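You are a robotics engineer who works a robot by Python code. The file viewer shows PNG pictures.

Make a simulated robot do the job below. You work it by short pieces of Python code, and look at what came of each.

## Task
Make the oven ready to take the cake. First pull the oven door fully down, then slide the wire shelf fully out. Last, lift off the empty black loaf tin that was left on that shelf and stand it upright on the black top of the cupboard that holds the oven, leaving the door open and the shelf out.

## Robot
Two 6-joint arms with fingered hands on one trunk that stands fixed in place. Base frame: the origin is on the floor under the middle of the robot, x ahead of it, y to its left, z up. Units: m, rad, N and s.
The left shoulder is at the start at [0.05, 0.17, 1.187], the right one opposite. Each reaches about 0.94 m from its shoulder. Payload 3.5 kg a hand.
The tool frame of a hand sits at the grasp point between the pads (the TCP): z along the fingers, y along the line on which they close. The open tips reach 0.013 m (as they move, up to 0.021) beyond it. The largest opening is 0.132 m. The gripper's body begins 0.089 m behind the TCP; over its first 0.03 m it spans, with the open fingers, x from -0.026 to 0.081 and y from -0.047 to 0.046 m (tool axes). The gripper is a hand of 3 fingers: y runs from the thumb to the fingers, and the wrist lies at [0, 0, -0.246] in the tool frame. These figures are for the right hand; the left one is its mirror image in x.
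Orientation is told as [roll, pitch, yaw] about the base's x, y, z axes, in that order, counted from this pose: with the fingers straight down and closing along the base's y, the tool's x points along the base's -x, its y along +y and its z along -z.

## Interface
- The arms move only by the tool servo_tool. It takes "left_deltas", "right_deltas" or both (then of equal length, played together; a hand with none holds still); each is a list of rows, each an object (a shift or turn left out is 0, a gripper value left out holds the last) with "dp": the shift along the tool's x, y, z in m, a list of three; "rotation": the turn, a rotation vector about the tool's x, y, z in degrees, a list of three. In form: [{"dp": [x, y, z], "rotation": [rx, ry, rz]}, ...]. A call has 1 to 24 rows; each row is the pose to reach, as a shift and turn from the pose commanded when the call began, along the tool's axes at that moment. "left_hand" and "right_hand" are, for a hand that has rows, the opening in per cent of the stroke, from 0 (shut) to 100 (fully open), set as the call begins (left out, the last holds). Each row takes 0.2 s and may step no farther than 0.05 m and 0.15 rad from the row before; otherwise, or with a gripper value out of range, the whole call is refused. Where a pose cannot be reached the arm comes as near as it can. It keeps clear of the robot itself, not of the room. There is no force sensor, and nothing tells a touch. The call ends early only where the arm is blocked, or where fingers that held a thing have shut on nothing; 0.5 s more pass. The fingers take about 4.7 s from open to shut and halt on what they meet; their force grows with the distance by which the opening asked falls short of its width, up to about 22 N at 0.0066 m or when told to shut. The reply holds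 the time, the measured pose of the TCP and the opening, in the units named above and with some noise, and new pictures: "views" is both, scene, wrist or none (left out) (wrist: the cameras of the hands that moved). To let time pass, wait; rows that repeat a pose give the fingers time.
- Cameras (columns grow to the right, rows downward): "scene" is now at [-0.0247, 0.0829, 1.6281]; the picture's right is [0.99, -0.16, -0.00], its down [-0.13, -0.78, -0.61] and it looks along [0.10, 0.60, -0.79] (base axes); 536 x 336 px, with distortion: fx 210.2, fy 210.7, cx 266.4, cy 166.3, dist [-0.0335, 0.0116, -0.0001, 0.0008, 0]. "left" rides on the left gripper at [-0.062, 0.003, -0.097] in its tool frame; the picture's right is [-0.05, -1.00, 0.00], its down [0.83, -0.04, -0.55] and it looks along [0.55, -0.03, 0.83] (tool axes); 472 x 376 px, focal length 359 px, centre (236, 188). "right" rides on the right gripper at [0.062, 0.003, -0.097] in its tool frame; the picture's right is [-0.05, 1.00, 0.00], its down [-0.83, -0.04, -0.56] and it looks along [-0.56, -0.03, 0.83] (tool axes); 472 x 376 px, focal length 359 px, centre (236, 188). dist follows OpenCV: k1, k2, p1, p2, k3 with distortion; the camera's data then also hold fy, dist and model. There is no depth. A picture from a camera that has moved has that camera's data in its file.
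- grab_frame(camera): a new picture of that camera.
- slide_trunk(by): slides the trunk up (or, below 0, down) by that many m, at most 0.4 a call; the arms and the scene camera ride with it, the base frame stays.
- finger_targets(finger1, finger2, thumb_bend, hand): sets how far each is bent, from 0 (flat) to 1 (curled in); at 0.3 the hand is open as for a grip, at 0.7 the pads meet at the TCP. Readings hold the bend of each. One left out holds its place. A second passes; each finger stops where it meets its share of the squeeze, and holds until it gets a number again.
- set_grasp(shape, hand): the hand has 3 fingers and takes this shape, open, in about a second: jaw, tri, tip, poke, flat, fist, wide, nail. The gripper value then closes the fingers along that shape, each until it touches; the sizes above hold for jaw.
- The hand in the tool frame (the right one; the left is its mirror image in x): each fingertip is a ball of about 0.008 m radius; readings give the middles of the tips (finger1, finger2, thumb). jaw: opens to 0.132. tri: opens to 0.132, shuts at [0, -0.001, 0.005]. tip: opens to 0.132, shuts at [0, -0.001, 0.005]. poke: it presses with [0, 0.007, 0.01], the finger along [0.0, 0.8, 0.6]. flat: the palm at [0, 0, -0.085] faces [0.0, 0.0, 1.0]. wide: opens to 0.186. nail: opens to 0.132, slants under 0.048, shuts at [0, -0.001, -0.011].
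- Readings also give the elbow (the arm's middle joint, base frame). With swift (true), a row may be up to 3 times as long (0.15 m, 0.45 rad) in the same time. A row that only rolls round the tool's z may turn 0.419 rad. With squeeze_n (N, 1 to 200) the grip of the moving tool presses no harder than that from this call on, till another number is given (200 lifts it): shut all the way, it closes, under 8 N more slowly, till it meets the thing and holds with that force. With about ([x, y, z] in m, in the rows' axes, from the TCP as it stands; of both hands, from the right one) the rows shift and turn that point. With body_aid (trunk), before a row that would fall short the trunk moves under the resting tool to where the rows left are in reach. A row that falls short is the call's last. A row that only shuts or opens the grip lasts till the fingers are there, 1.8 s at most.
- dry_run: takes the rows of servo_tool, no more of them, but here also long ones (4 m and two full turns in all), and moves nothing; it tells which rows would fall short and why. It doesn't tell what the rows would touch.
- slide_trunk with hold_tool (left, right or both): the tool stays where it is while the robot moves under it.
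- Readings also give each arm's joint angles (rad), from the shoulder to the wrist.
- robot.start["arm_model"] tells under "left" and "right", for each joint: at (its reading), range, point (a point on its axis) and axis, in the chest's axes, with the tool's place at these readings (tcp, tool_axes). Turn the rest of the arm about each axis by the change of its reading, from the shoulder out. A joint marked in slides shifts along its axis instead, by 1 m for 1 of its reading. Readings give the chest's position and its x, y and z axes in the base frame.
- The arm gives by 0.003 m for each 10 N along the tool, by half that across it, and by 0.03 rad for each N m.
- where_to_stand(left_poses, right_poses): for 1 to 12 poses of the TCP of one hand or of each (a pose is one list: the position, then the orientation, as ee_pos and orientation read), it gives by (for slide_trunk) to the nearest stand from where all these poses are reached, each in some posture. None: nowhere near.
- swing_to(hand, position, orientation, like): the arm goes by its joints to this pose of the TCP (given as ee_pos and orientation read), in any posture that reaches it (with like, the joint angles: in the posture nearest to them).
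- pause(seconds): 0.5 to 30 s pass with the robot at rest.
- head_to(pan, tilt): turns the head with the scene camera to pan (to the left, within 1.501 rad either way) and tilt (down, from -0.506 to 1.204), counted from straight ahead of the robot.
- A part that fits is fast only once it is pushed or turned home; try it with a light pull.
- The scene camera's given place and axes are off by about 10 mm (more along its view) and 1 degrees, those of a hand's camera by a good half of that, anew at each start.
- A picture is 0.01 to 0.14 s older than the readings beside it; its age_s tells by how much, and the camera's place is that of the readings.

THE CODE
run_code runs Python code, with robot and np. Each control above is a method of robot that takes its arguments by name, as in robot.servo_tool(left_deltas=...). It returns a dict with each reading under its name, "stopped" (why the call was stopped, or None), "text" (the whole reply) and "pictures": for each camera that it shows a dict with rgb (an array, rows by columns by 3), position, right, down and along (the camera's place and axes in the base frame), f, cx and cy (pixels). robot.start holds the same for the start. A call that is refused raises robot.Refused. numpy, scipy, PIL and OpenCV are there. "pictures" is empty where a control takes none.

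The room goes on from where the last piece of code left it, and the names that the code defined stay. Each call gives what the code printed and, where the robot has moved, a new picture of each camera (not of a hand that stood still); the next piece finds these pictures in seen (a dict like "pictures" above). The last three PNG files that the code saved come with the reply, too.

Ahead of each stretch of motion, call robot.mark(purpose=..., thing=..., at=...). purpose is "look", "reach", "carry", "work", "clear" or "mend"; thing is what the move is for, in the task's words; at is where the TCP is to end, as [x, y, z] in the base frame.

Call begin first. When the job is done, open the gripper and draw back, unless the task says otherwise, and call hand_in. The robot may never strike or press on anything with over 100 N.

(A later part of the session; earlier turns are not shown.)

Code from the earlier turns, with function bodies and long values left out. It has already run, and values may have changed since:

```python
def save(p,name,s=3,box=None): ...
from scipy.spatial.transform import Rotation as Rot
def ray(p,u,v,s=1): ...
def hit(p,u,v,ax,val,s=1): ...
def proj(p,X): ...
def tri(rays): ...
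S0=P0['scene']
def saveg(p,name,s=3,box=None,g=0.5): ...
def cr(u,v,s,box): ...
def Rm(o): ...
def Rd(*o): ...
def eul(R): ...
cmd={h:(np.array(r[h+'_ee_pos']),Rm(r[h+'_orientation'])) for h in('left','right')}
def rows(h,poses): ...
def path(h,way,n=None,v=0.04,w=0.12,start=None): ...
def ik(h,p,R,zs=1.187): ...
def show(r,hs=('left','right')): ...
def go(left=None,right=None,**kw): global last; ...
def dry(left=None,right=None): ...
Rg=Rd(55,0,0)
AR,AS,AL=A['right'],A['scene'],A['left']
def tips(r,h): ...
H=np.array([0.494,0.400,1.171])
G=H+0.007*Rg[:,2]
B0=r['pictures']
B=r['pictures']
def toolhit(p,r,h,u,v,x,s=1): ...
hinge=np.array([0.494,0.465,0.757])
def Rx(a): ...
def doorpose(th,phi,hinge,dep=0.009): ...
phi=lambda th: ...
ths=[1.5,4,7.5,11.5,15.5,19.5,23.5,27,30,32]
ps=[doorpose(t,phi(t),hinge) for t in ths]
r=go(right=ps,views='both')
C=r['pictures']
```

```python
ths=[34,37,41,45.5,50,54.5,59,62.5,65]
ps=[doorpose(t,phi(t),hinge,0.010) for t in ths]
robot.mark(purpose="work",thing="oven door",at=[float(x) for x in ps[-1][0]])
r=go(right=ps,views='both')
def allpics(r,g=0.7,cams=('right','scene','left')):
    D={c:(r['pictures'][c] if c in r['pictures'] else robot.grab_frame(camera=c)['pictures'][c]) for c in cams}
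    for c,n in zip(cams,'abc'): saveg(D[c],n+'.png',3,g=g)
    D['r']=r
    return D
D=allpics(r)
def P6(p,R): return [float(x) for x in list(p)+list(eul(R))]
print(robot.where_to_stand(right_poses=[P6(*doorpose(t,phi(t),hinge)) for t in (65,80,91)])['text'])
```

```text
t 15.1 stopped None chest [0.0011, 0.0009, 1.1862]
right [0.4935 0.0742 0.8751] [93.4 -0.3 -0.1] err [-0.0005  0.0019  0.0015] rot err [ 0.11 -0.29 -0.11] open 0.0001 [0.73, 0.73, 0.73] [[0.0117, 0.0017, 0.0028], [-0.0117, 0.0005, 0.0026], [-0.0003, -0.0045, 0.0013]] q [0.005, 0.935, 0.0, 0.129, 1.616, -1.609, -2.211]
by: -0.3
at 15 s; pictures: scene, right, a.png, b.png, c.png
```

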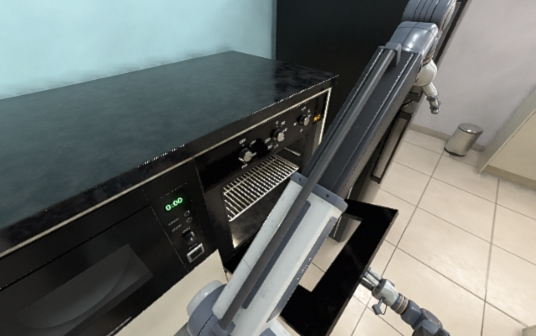

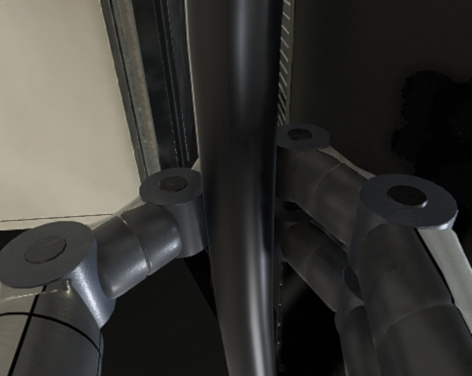

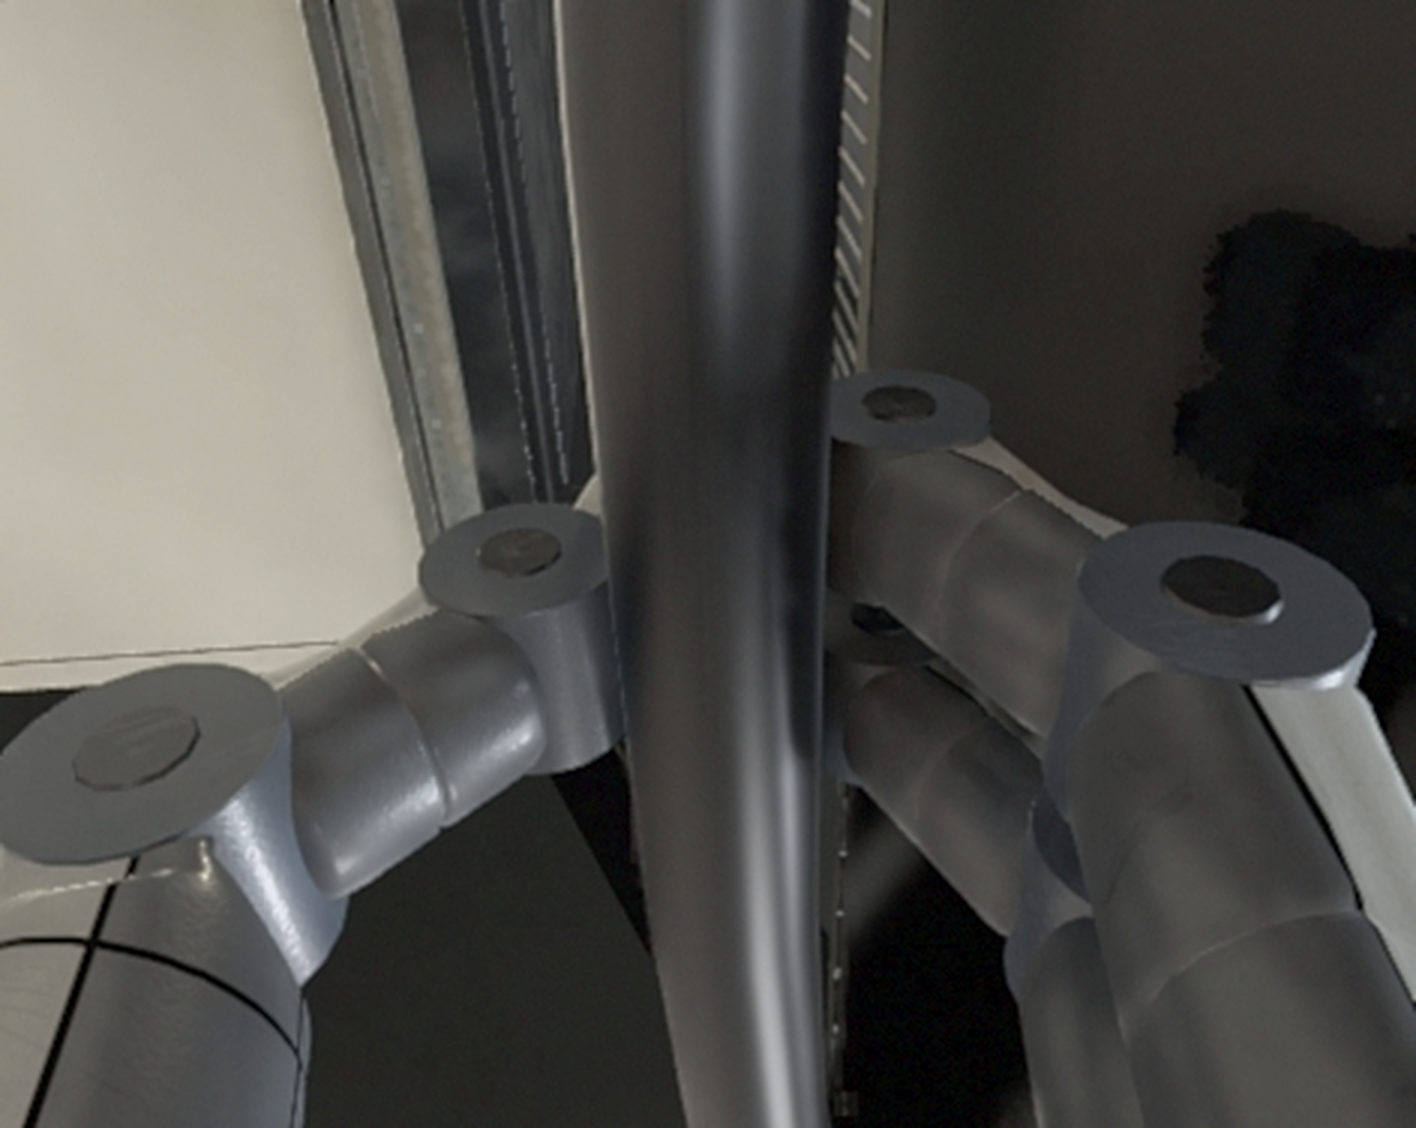

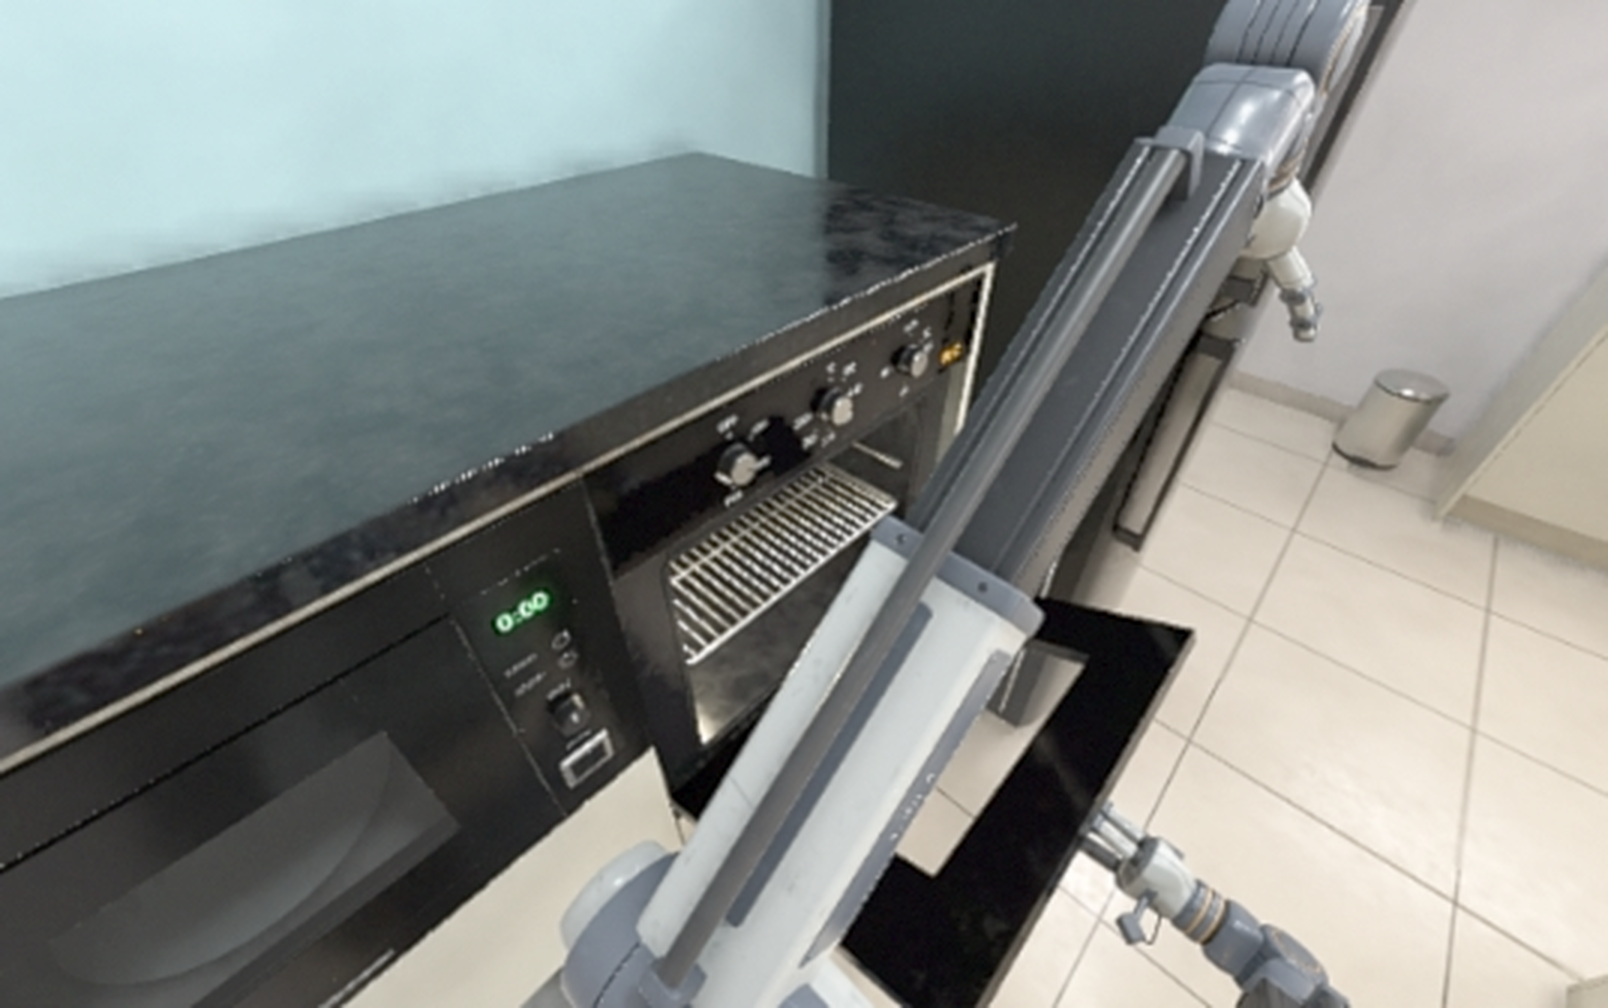

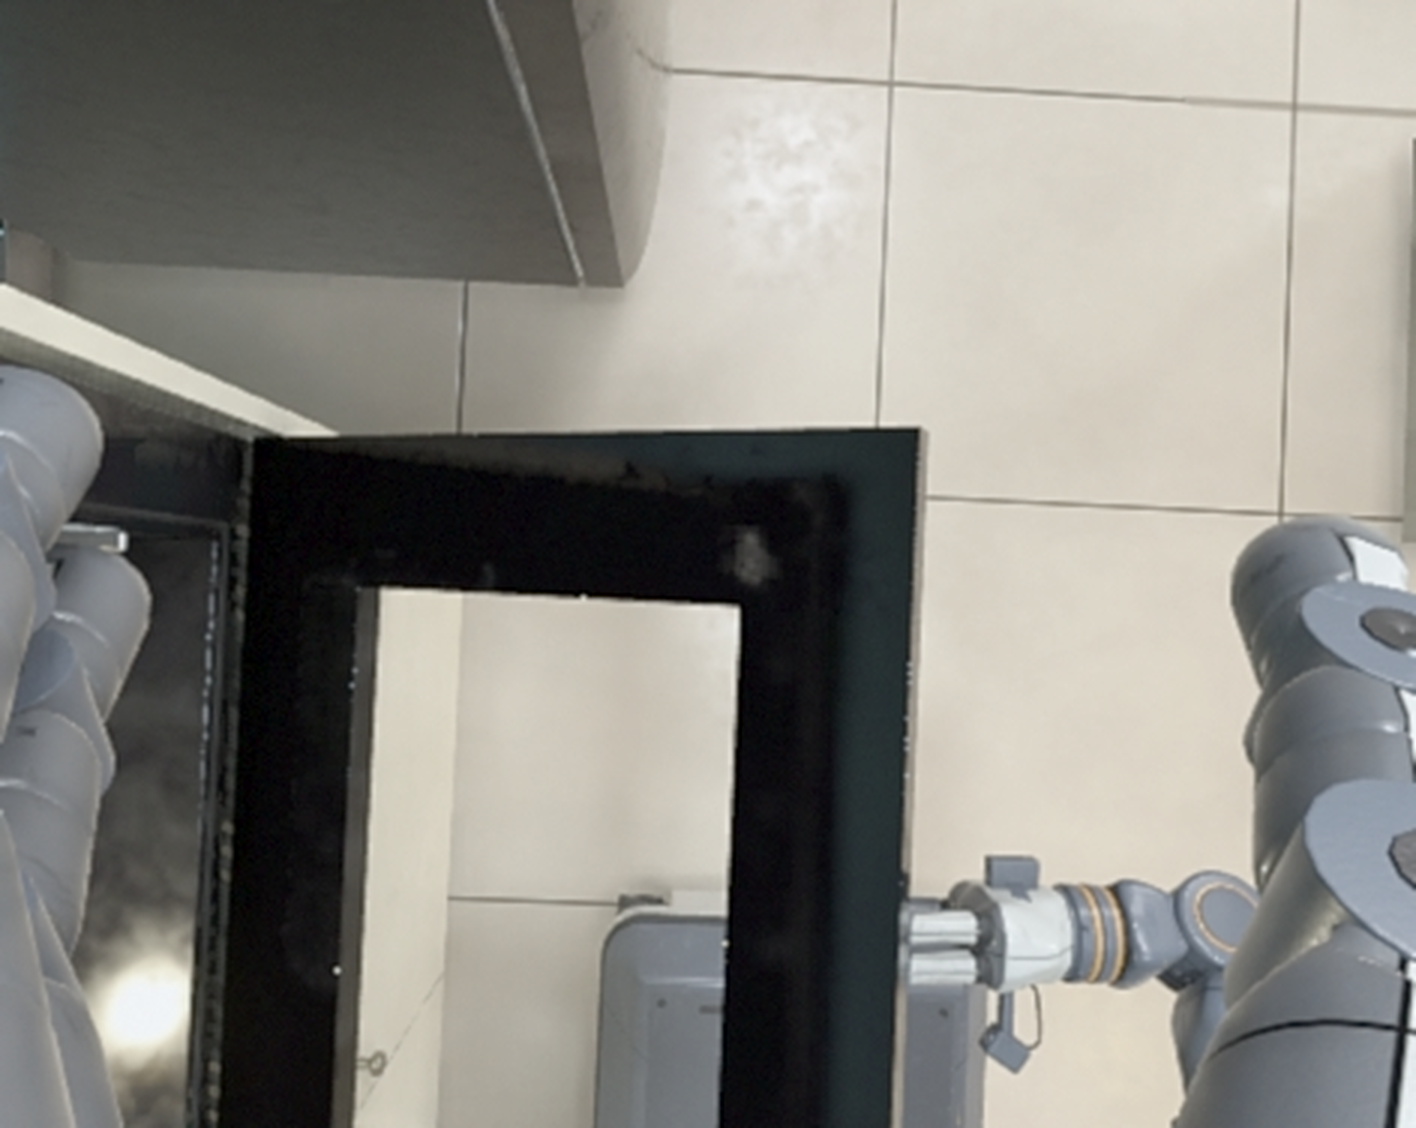

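```python
robot.mark(purpose="work",thing="oven door",at=[float(x) for x in doorpose(90,72,hinge,0.01)[0]])
r=robot.slide_trunk(by=-0.25,hold_tool='right')
cmd['left']=(cmd['left'][0]+[0,0,-0.25],cmd['left'][1])
show(r)
E=allpics(r,g=0.6)
dry(right=[doorpose(t,phi(t),hinge,0.010) for t in (70,75,80,85,90,92)])
```

```text
t 19.5 stopped None chest [-0.0006, 0.0003, 0.9356]
left [0.6997 0.1695 1.1601] [ -0.2 -35.    0.1] err [-0.0003 -0.0005  0.0001] rot err [-0.14 -0.01  0.02] open 0.1316 [0.3, 0.3, 0.3] [[-0.012, 0.0738, 0.0048], [0.0119, 0.0737, 0.0051], [-0.0006, -0.0748, 0.0042]] q [-0.002, 2.272, 0.0, 0.243, 0.0, -1.66, 1.573]
right [0.493  0.0742 0.8735] [93.2 -0.3 -0.1] err [-0.001   0.0019 -0.0001] rot err [-0.06 -0.29 -0.11] open 0.0001 [0.73, 0.73, 0.73] [[0.0116, -0.0005, 0.0026], [-0.0116, -0.0007, 0.0038], [-0.0002, -0.0047, 0.002]] q [0.005, 1.401, 0.0, 0.028, 1.625, -1.585, -1.745]
every row is in reach
right fingertips at the last pose, as now bent (base frame): [[0.482, 0.066, 0.682], [0.506, 0.067, 0.683], [0.494, 0.067, 0.678]]
at 20 s; pictures: scene, left, a.png, b.png, c.png
```

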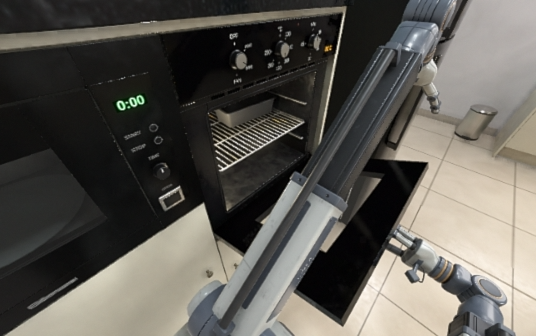

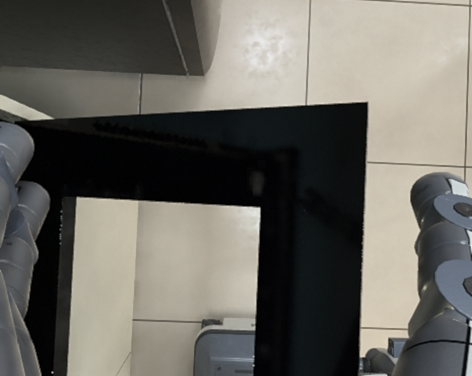

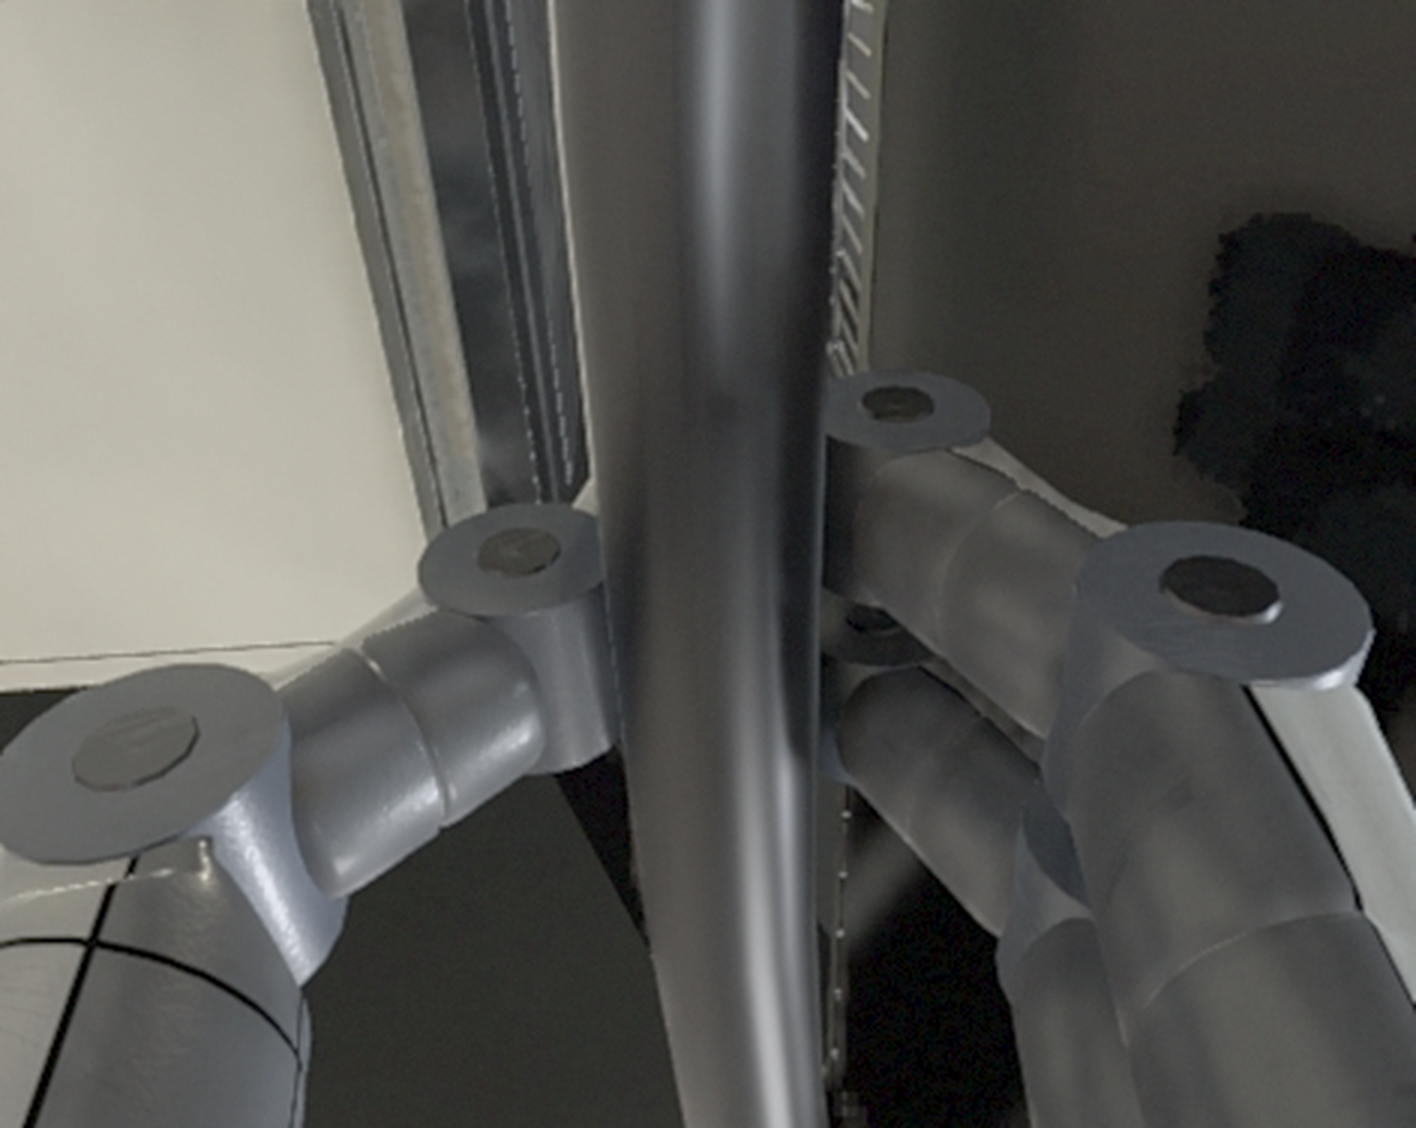

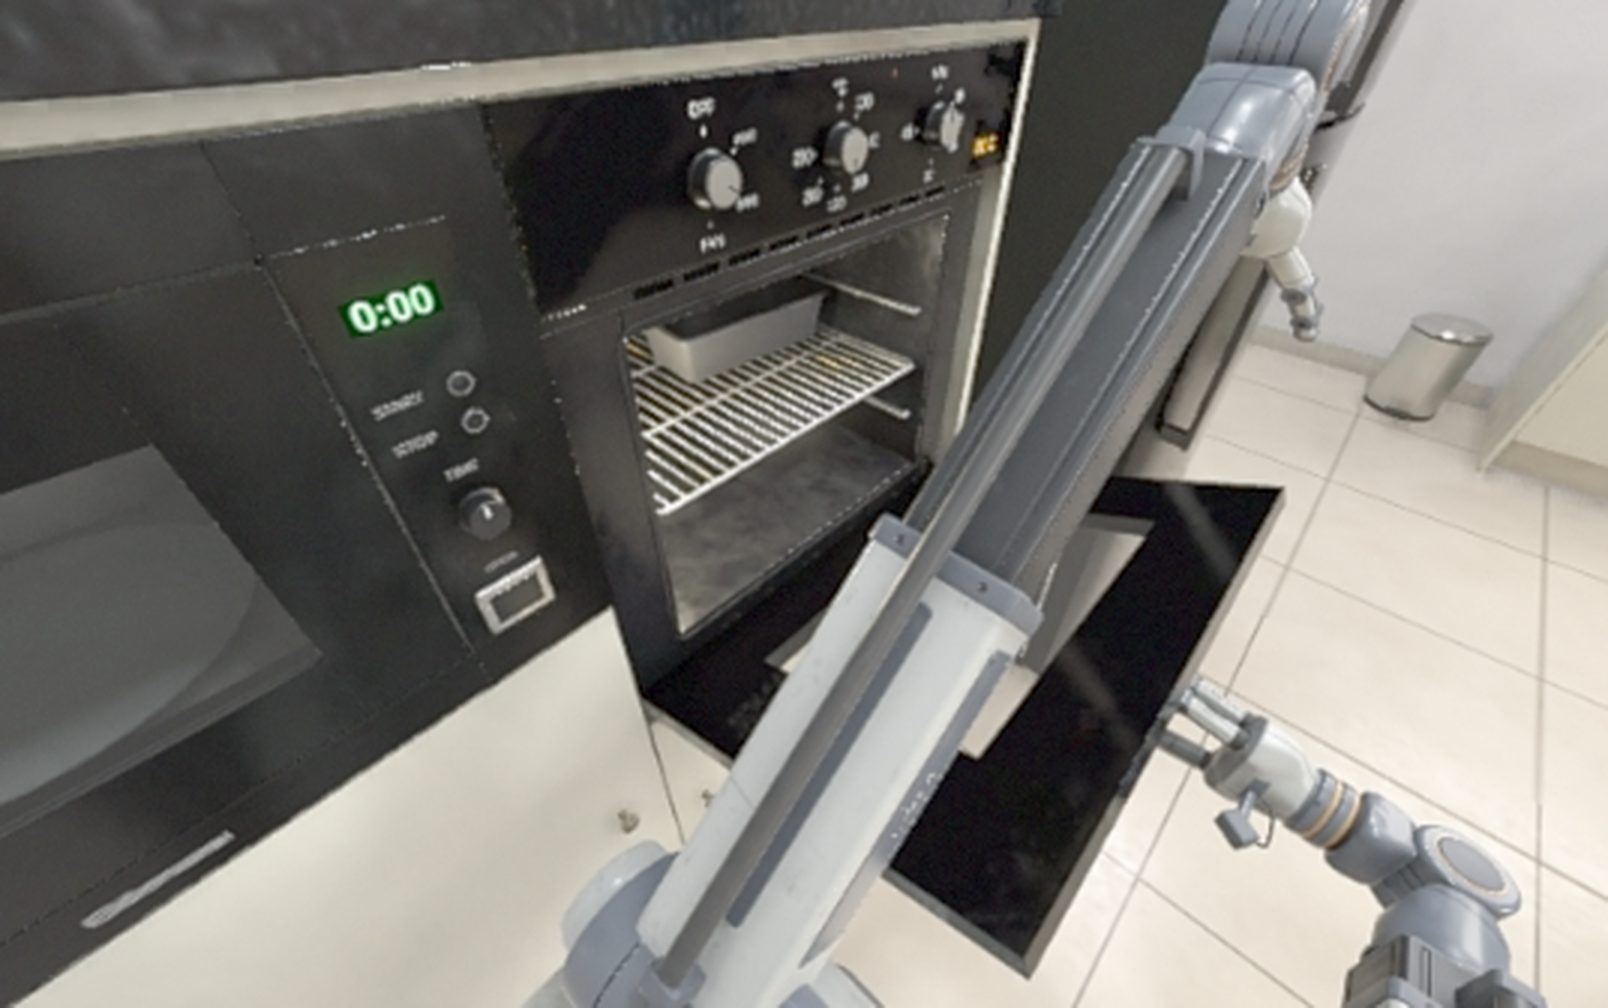

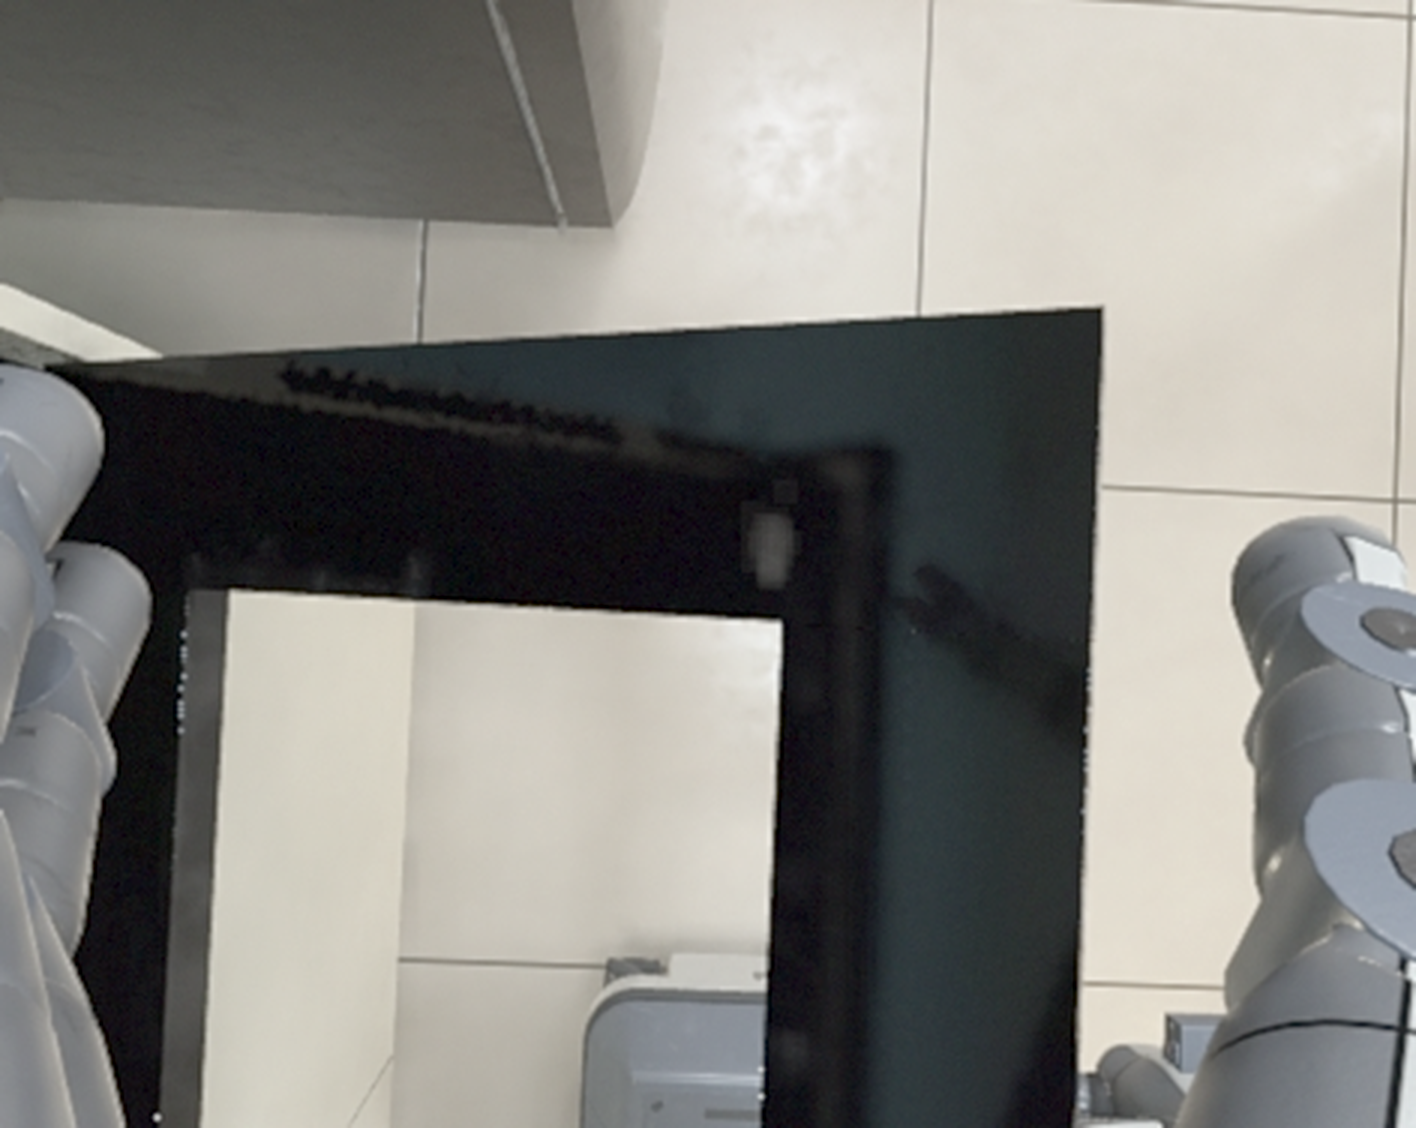

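```python
ths=[67,70,74,78,81.5,84,85.5]
r=go(right=[doorpose(t,phi(t),hinge,0.010) for t in ths])
def gave(r): return r['right_ee_pos'][2]-cmd['right'][0][2]>0.003 or r['right_fingertips'][0][1]>0.005
th=85.5
for t in (88,90):
    if gave(r) or r['stopped']: break
    r=go(right=[doorpose(x,phi(x),hinge,0.010) for x in ((th+t)/2,t)]); th=t
print(th)
F=allpics(r,g=0.6)
```

```text
t 21.3 stopped None chest [-0.0006, 0.0003, 0.9356]
right [0.4913 0.0588 0.7289] [105.3   0.1  -0.1] err [-0.0027  0.002   0.0016] rot err [-0.04  0.06 -0.11] open 0.0001 [0.73, 0.73, 0.73] [[0.0116, -0.0005, 0.0026], [-0.0116, -0.0007, 0.0038], [-0.0002, -0.0047, 0.002]] q [0.019, 1.019, 0.0, 0.098, 1.791, -1.723, -2.105]
t 22.0 stopped None chest [0.0003, 0.0008, 0.9366]
right [0.4919 0.0604 0.7148] [106.8  -0.3  -0.1] err [-0.0021  0.0018  0.0054] rot err [-0.02 -0.34 -0.06] open 0.0001 [0.72, 0.72, 0.75] [[0.011, 0.0044, 0.0048], [-0.0125, 0.0033, 0.0053], [0.0004, -0.0017, -0.0001]] q [0.012, 0.986, 0.0, 0.11, 1.812, -1.74, -2.136]
88
at 22 s; pictures: scene, right, a.png, b.png, c.png
```

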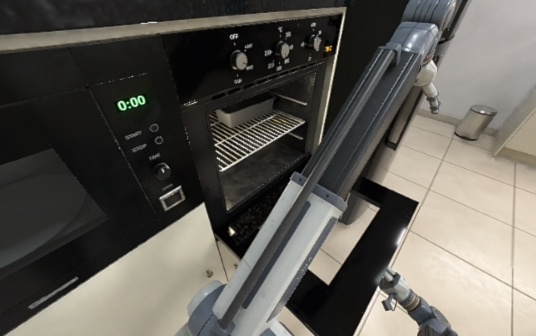

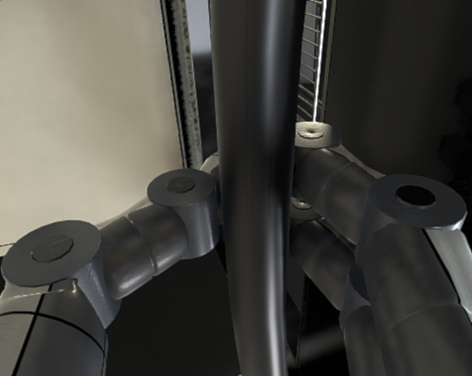

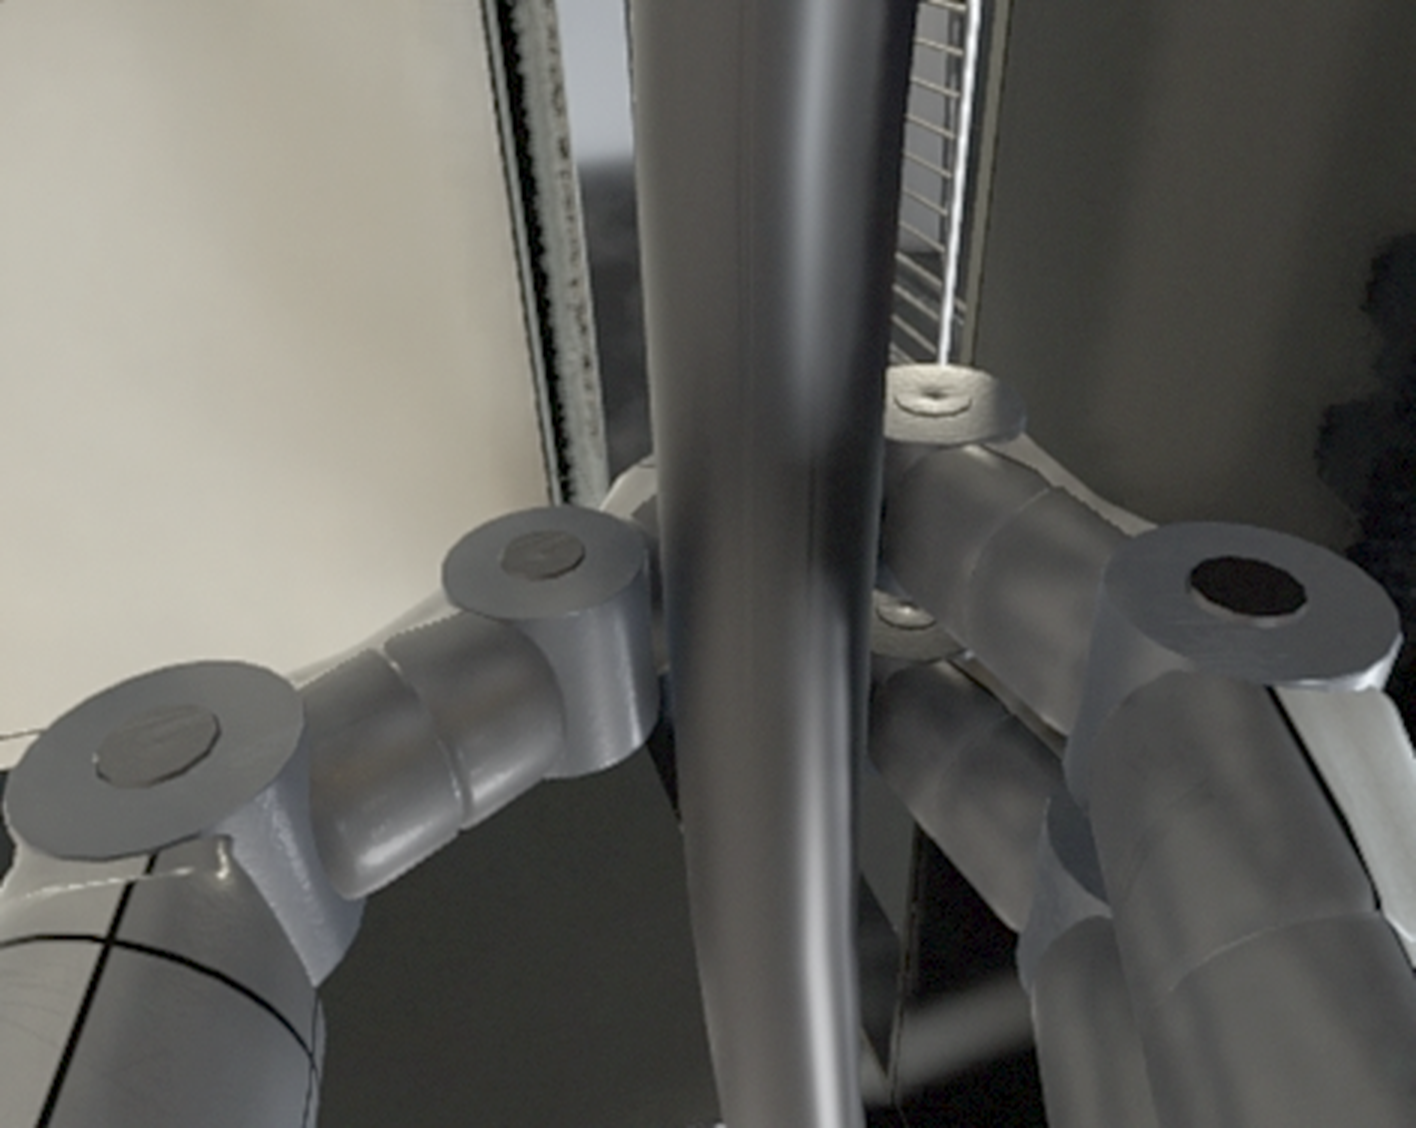

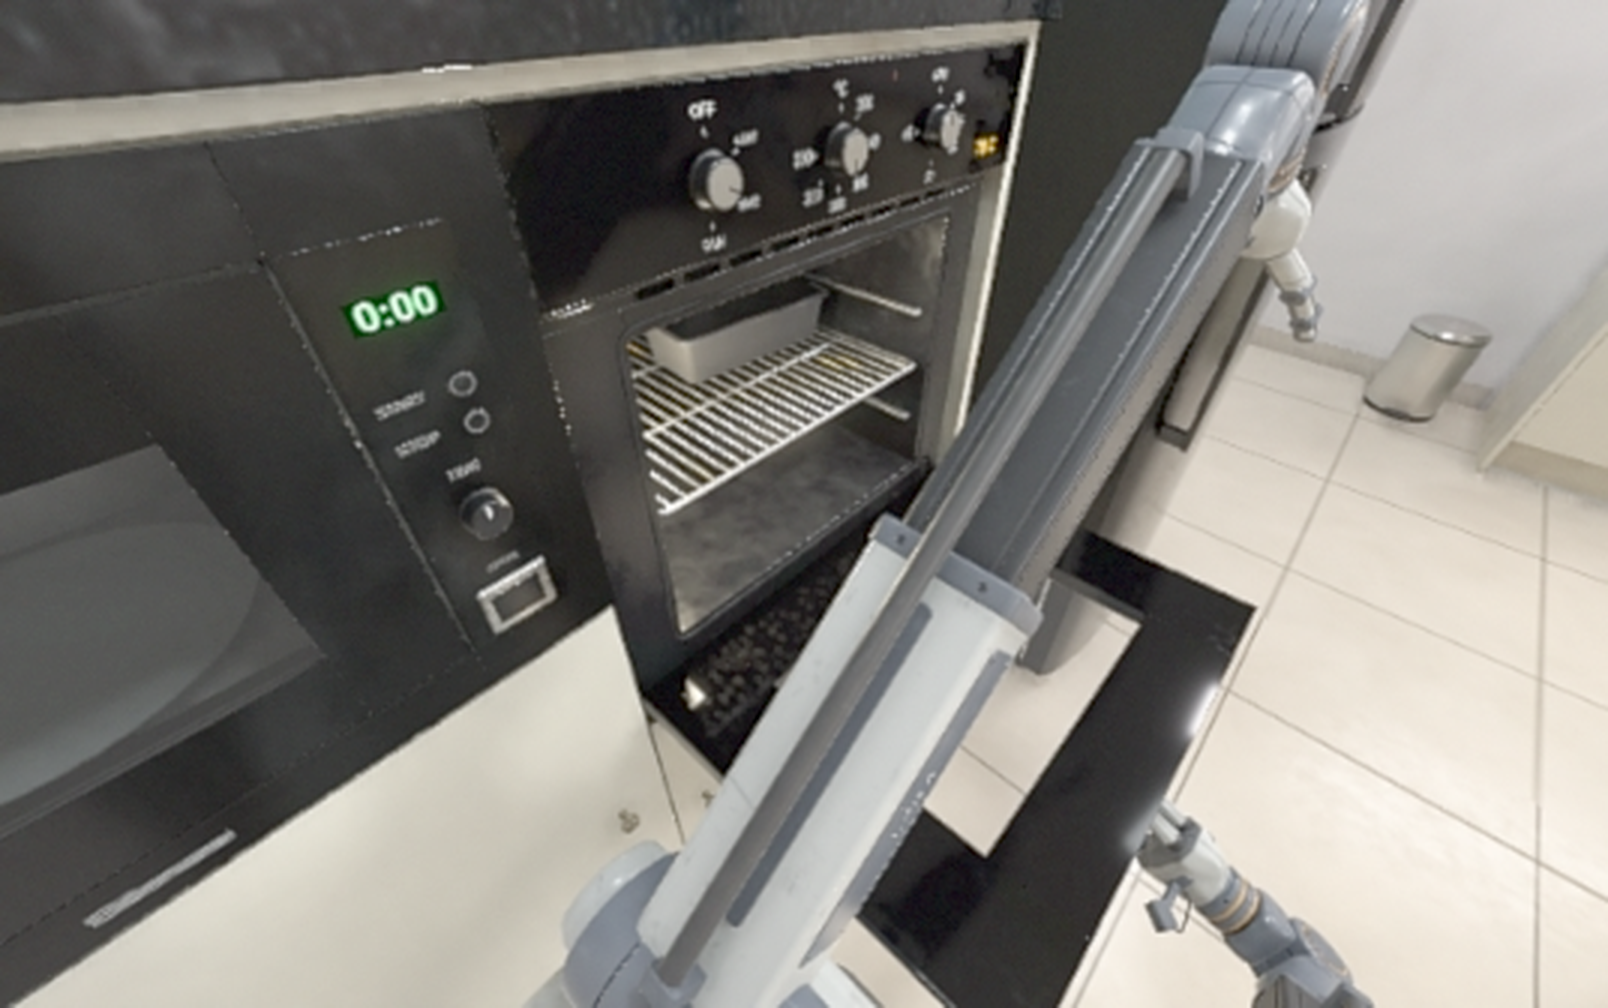

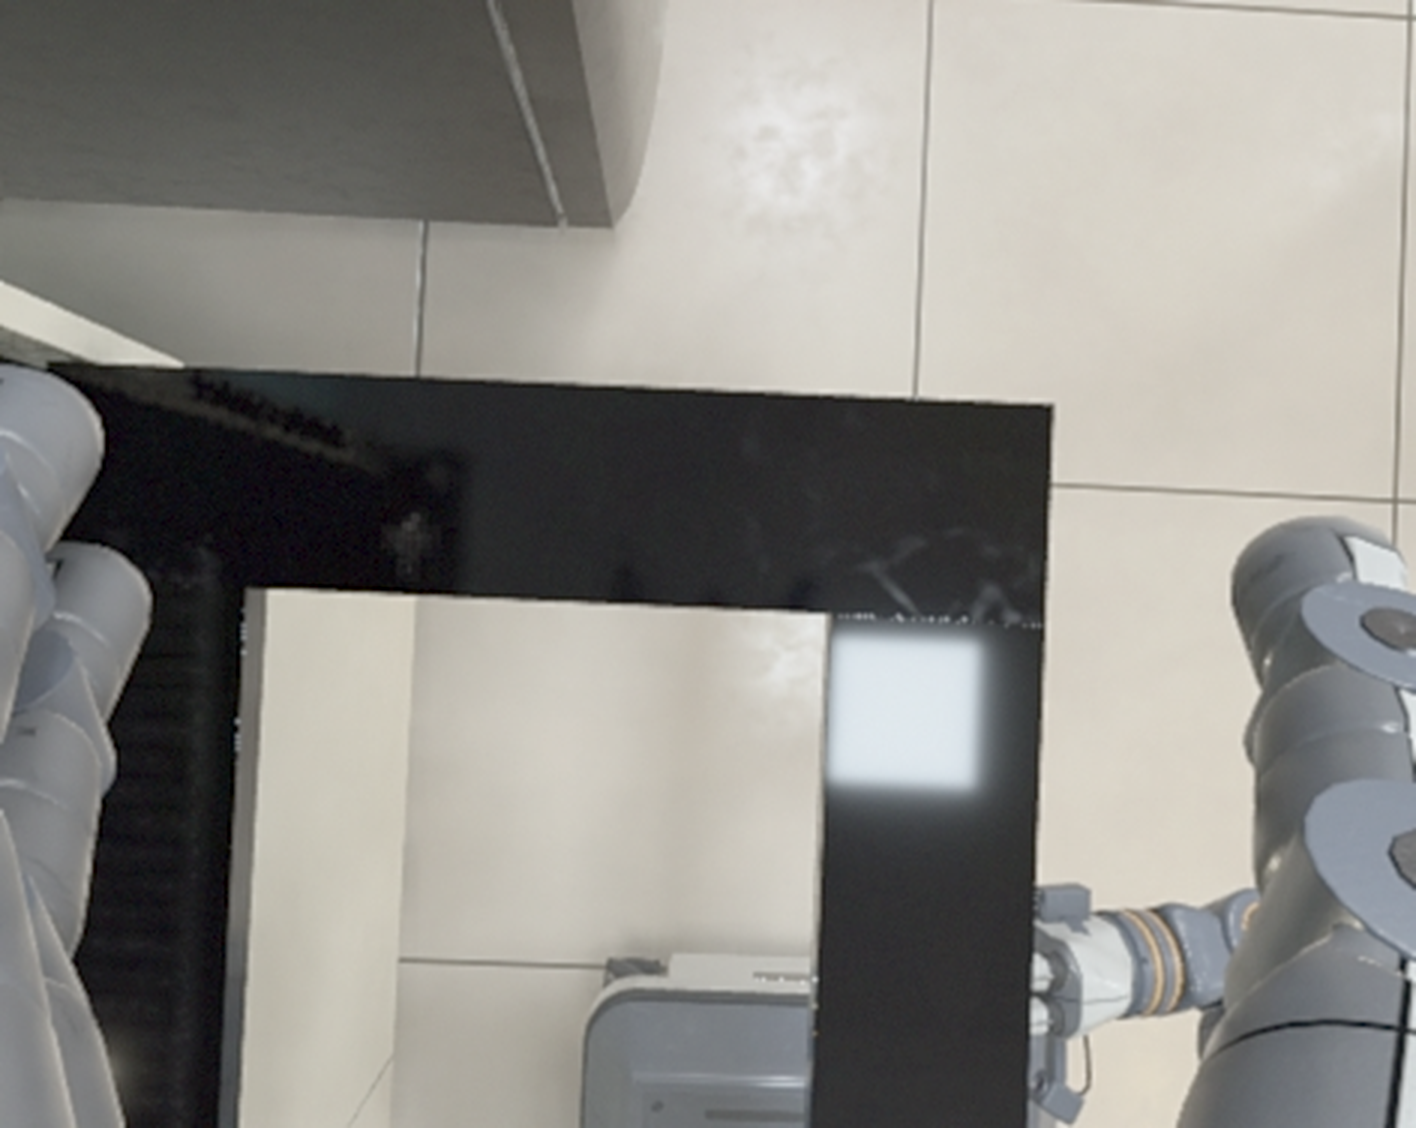

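```python
g=robot.grab_frame(camera='scene'); print(g['text'])
pts=[]
for p,uv in [(C['left'],(538,320)),(D['left'],(920,428)),(E['left'],(1102,307)),(F['left'],(1054,404))]:
    X=hit(p,*uv,0,0.789,3);pts.append(X);print(X,np.degrees(np.arctan2(hinge[1]-X[1],X[2]-hinge[2])),np.linalg.norm((X-hinge)[1:]))
print(tri([ray(D['left'],920,428,3),ray(E['left'],1102,307,3),ray(D['scene'],1190,629,3),ray(E['scene'],1280,487,3)]))
print(tri([ray(F['left'],1054,404,3),ray(F['scene'],1256,606,3)]))
ES=E['scene'];DS=D['scene']
print('shelf FL',tri([ray(ES,661,513,3),ray(DS,689,662,3)]))
print('shelf FR',tri([ray(ES,913,368,3),ray(DS,895,507,3),ray(AR,487,608,3),ray(B0['right'],287,508,2)]))
print('cav TL',hit(ES,622,330,1,0.478,3),'TR',hit(ES,948,213,1,0.478,3),'BL',hit(ES,680,636,1,0.478,3),'BR',hit(ES,920,462,1,0.478,3))
for z in (0.97,0.98):
  print(z,'front',hit(AR,365,0,2,z,3),hit(AR,483,605,2,z,3),hit(F['right'],972,10,2,z,3),hit(F['right'],945,350,2,z,3),hit(ES,790,440,2,z,3))
  print('wires',[hit(AR,*uv,2,z,3)[0].round(4) for uv in [(380,70),(392,137),(404,198),(417,257),(427,311),(438,362),(447,411),(457,458),(465,501),(473,541),(480,579)]])
  print('cross',hit(AR,630,50,2,z,3),'tin',hit(ES,697,383,2,z,3),hit(ES,812,335,2,z,3),hit(ES,657,362,2,z,3))
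saveg(ES,'a.png',10,(195,60,330,190),0.6)
saveg(g['pictures']['scene'],'b.png',8,(240,270,400,336),0.6)
```

```text
taken
[0.789  0.2267 1.1335] 32.324665819900694 0.4456022770233356
[0.789  0.0392 0.9285] 68.06457593022095 0.45899850527223096
[0.789  0.0385 0.9375] 67.05885617957378 0.4630956407159171
[ 0.789  -0.0055  0.7712] 88.27472054218092 0.4707463668892113
(array([0.7827, 0.047 , 0.9664]), [np.float64(0.0007314791035338578), np.float64(0.0030026239986534714), np.float64(0.0020766418719262896), np.float64(0.002025888436620899)])
(array([0.7841, 0.0019, 0.8011]), [np.float64(0.0029017683599204076), np.float64(0.002901768359920308)])
shelf FL (array([0.2833, 0.4947, 0.979 ]), [np.float64(0.00026805270106478995), np.float64(0.00026805270106469855)])
shelf FR (array([0.6871, 0.4787, 0.9891]), [np.float64(0.004263085855081432), np.float64(0.004600786460065616), np.float64(0.002251996048082963), np.float64(0.006937123987955936)])
cav TL [0.2696 0.478  1.1855] TR [0.7285 0.478  1.1777] BL [0.268  0.478  0.8104] BR [0.7499 0.478  0.7974]
0.97 front [0.4647 0.4979 0.97  ] [0.7018 0.495  0.97  ] [0.499  0.4727 0.97  ] [0.6683 0.4723 0.97  ] [0.474  0.4974 0.97  ]
wires [np.float64(0.4853), np.float64(0.5062), np.float64(0.5265), np.float64(0.5476), np.float64(0.5678), np.float64(0.5882), np.float64(0.6086), np.float64(0.6296), np.float64(0.6496), np.float64(0.6692), np.float64(0.6886)]
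cross [0.499  0.6286 0.97  ] tin [0.4852 0.6825 0.97  ] [0.6991 0.6669 0.97  ] [0.4846 0.7707 0.97  ]
0.98 front [0.4635 0.4898 0.98  ] [0.693 0.487 0.98 ] [0.5015 0.4908 0.98  ] [0.6769 0.4904 0.98  ] [0.4637 0.4873 0.98  ]
wires [np.float64(0.4835), np.float64(0.5037), np.float64(0.5234), np.float64(0.5437), np.float64(0.5633), np.float64(0.583), np.float64(0.6028), np.float64(0.6231), np.float64(0.6424), np.float64(0.6615), np.float64(0.6802)]
cross [0.4967 0.6164 0.98  ] tin [0.4746 0.6681 0.98  ] [0.6835 0.6528 0.98  ] [0.4741 0.7542 0.98  ]
at 22 s; pictures: a.png, b.png
```

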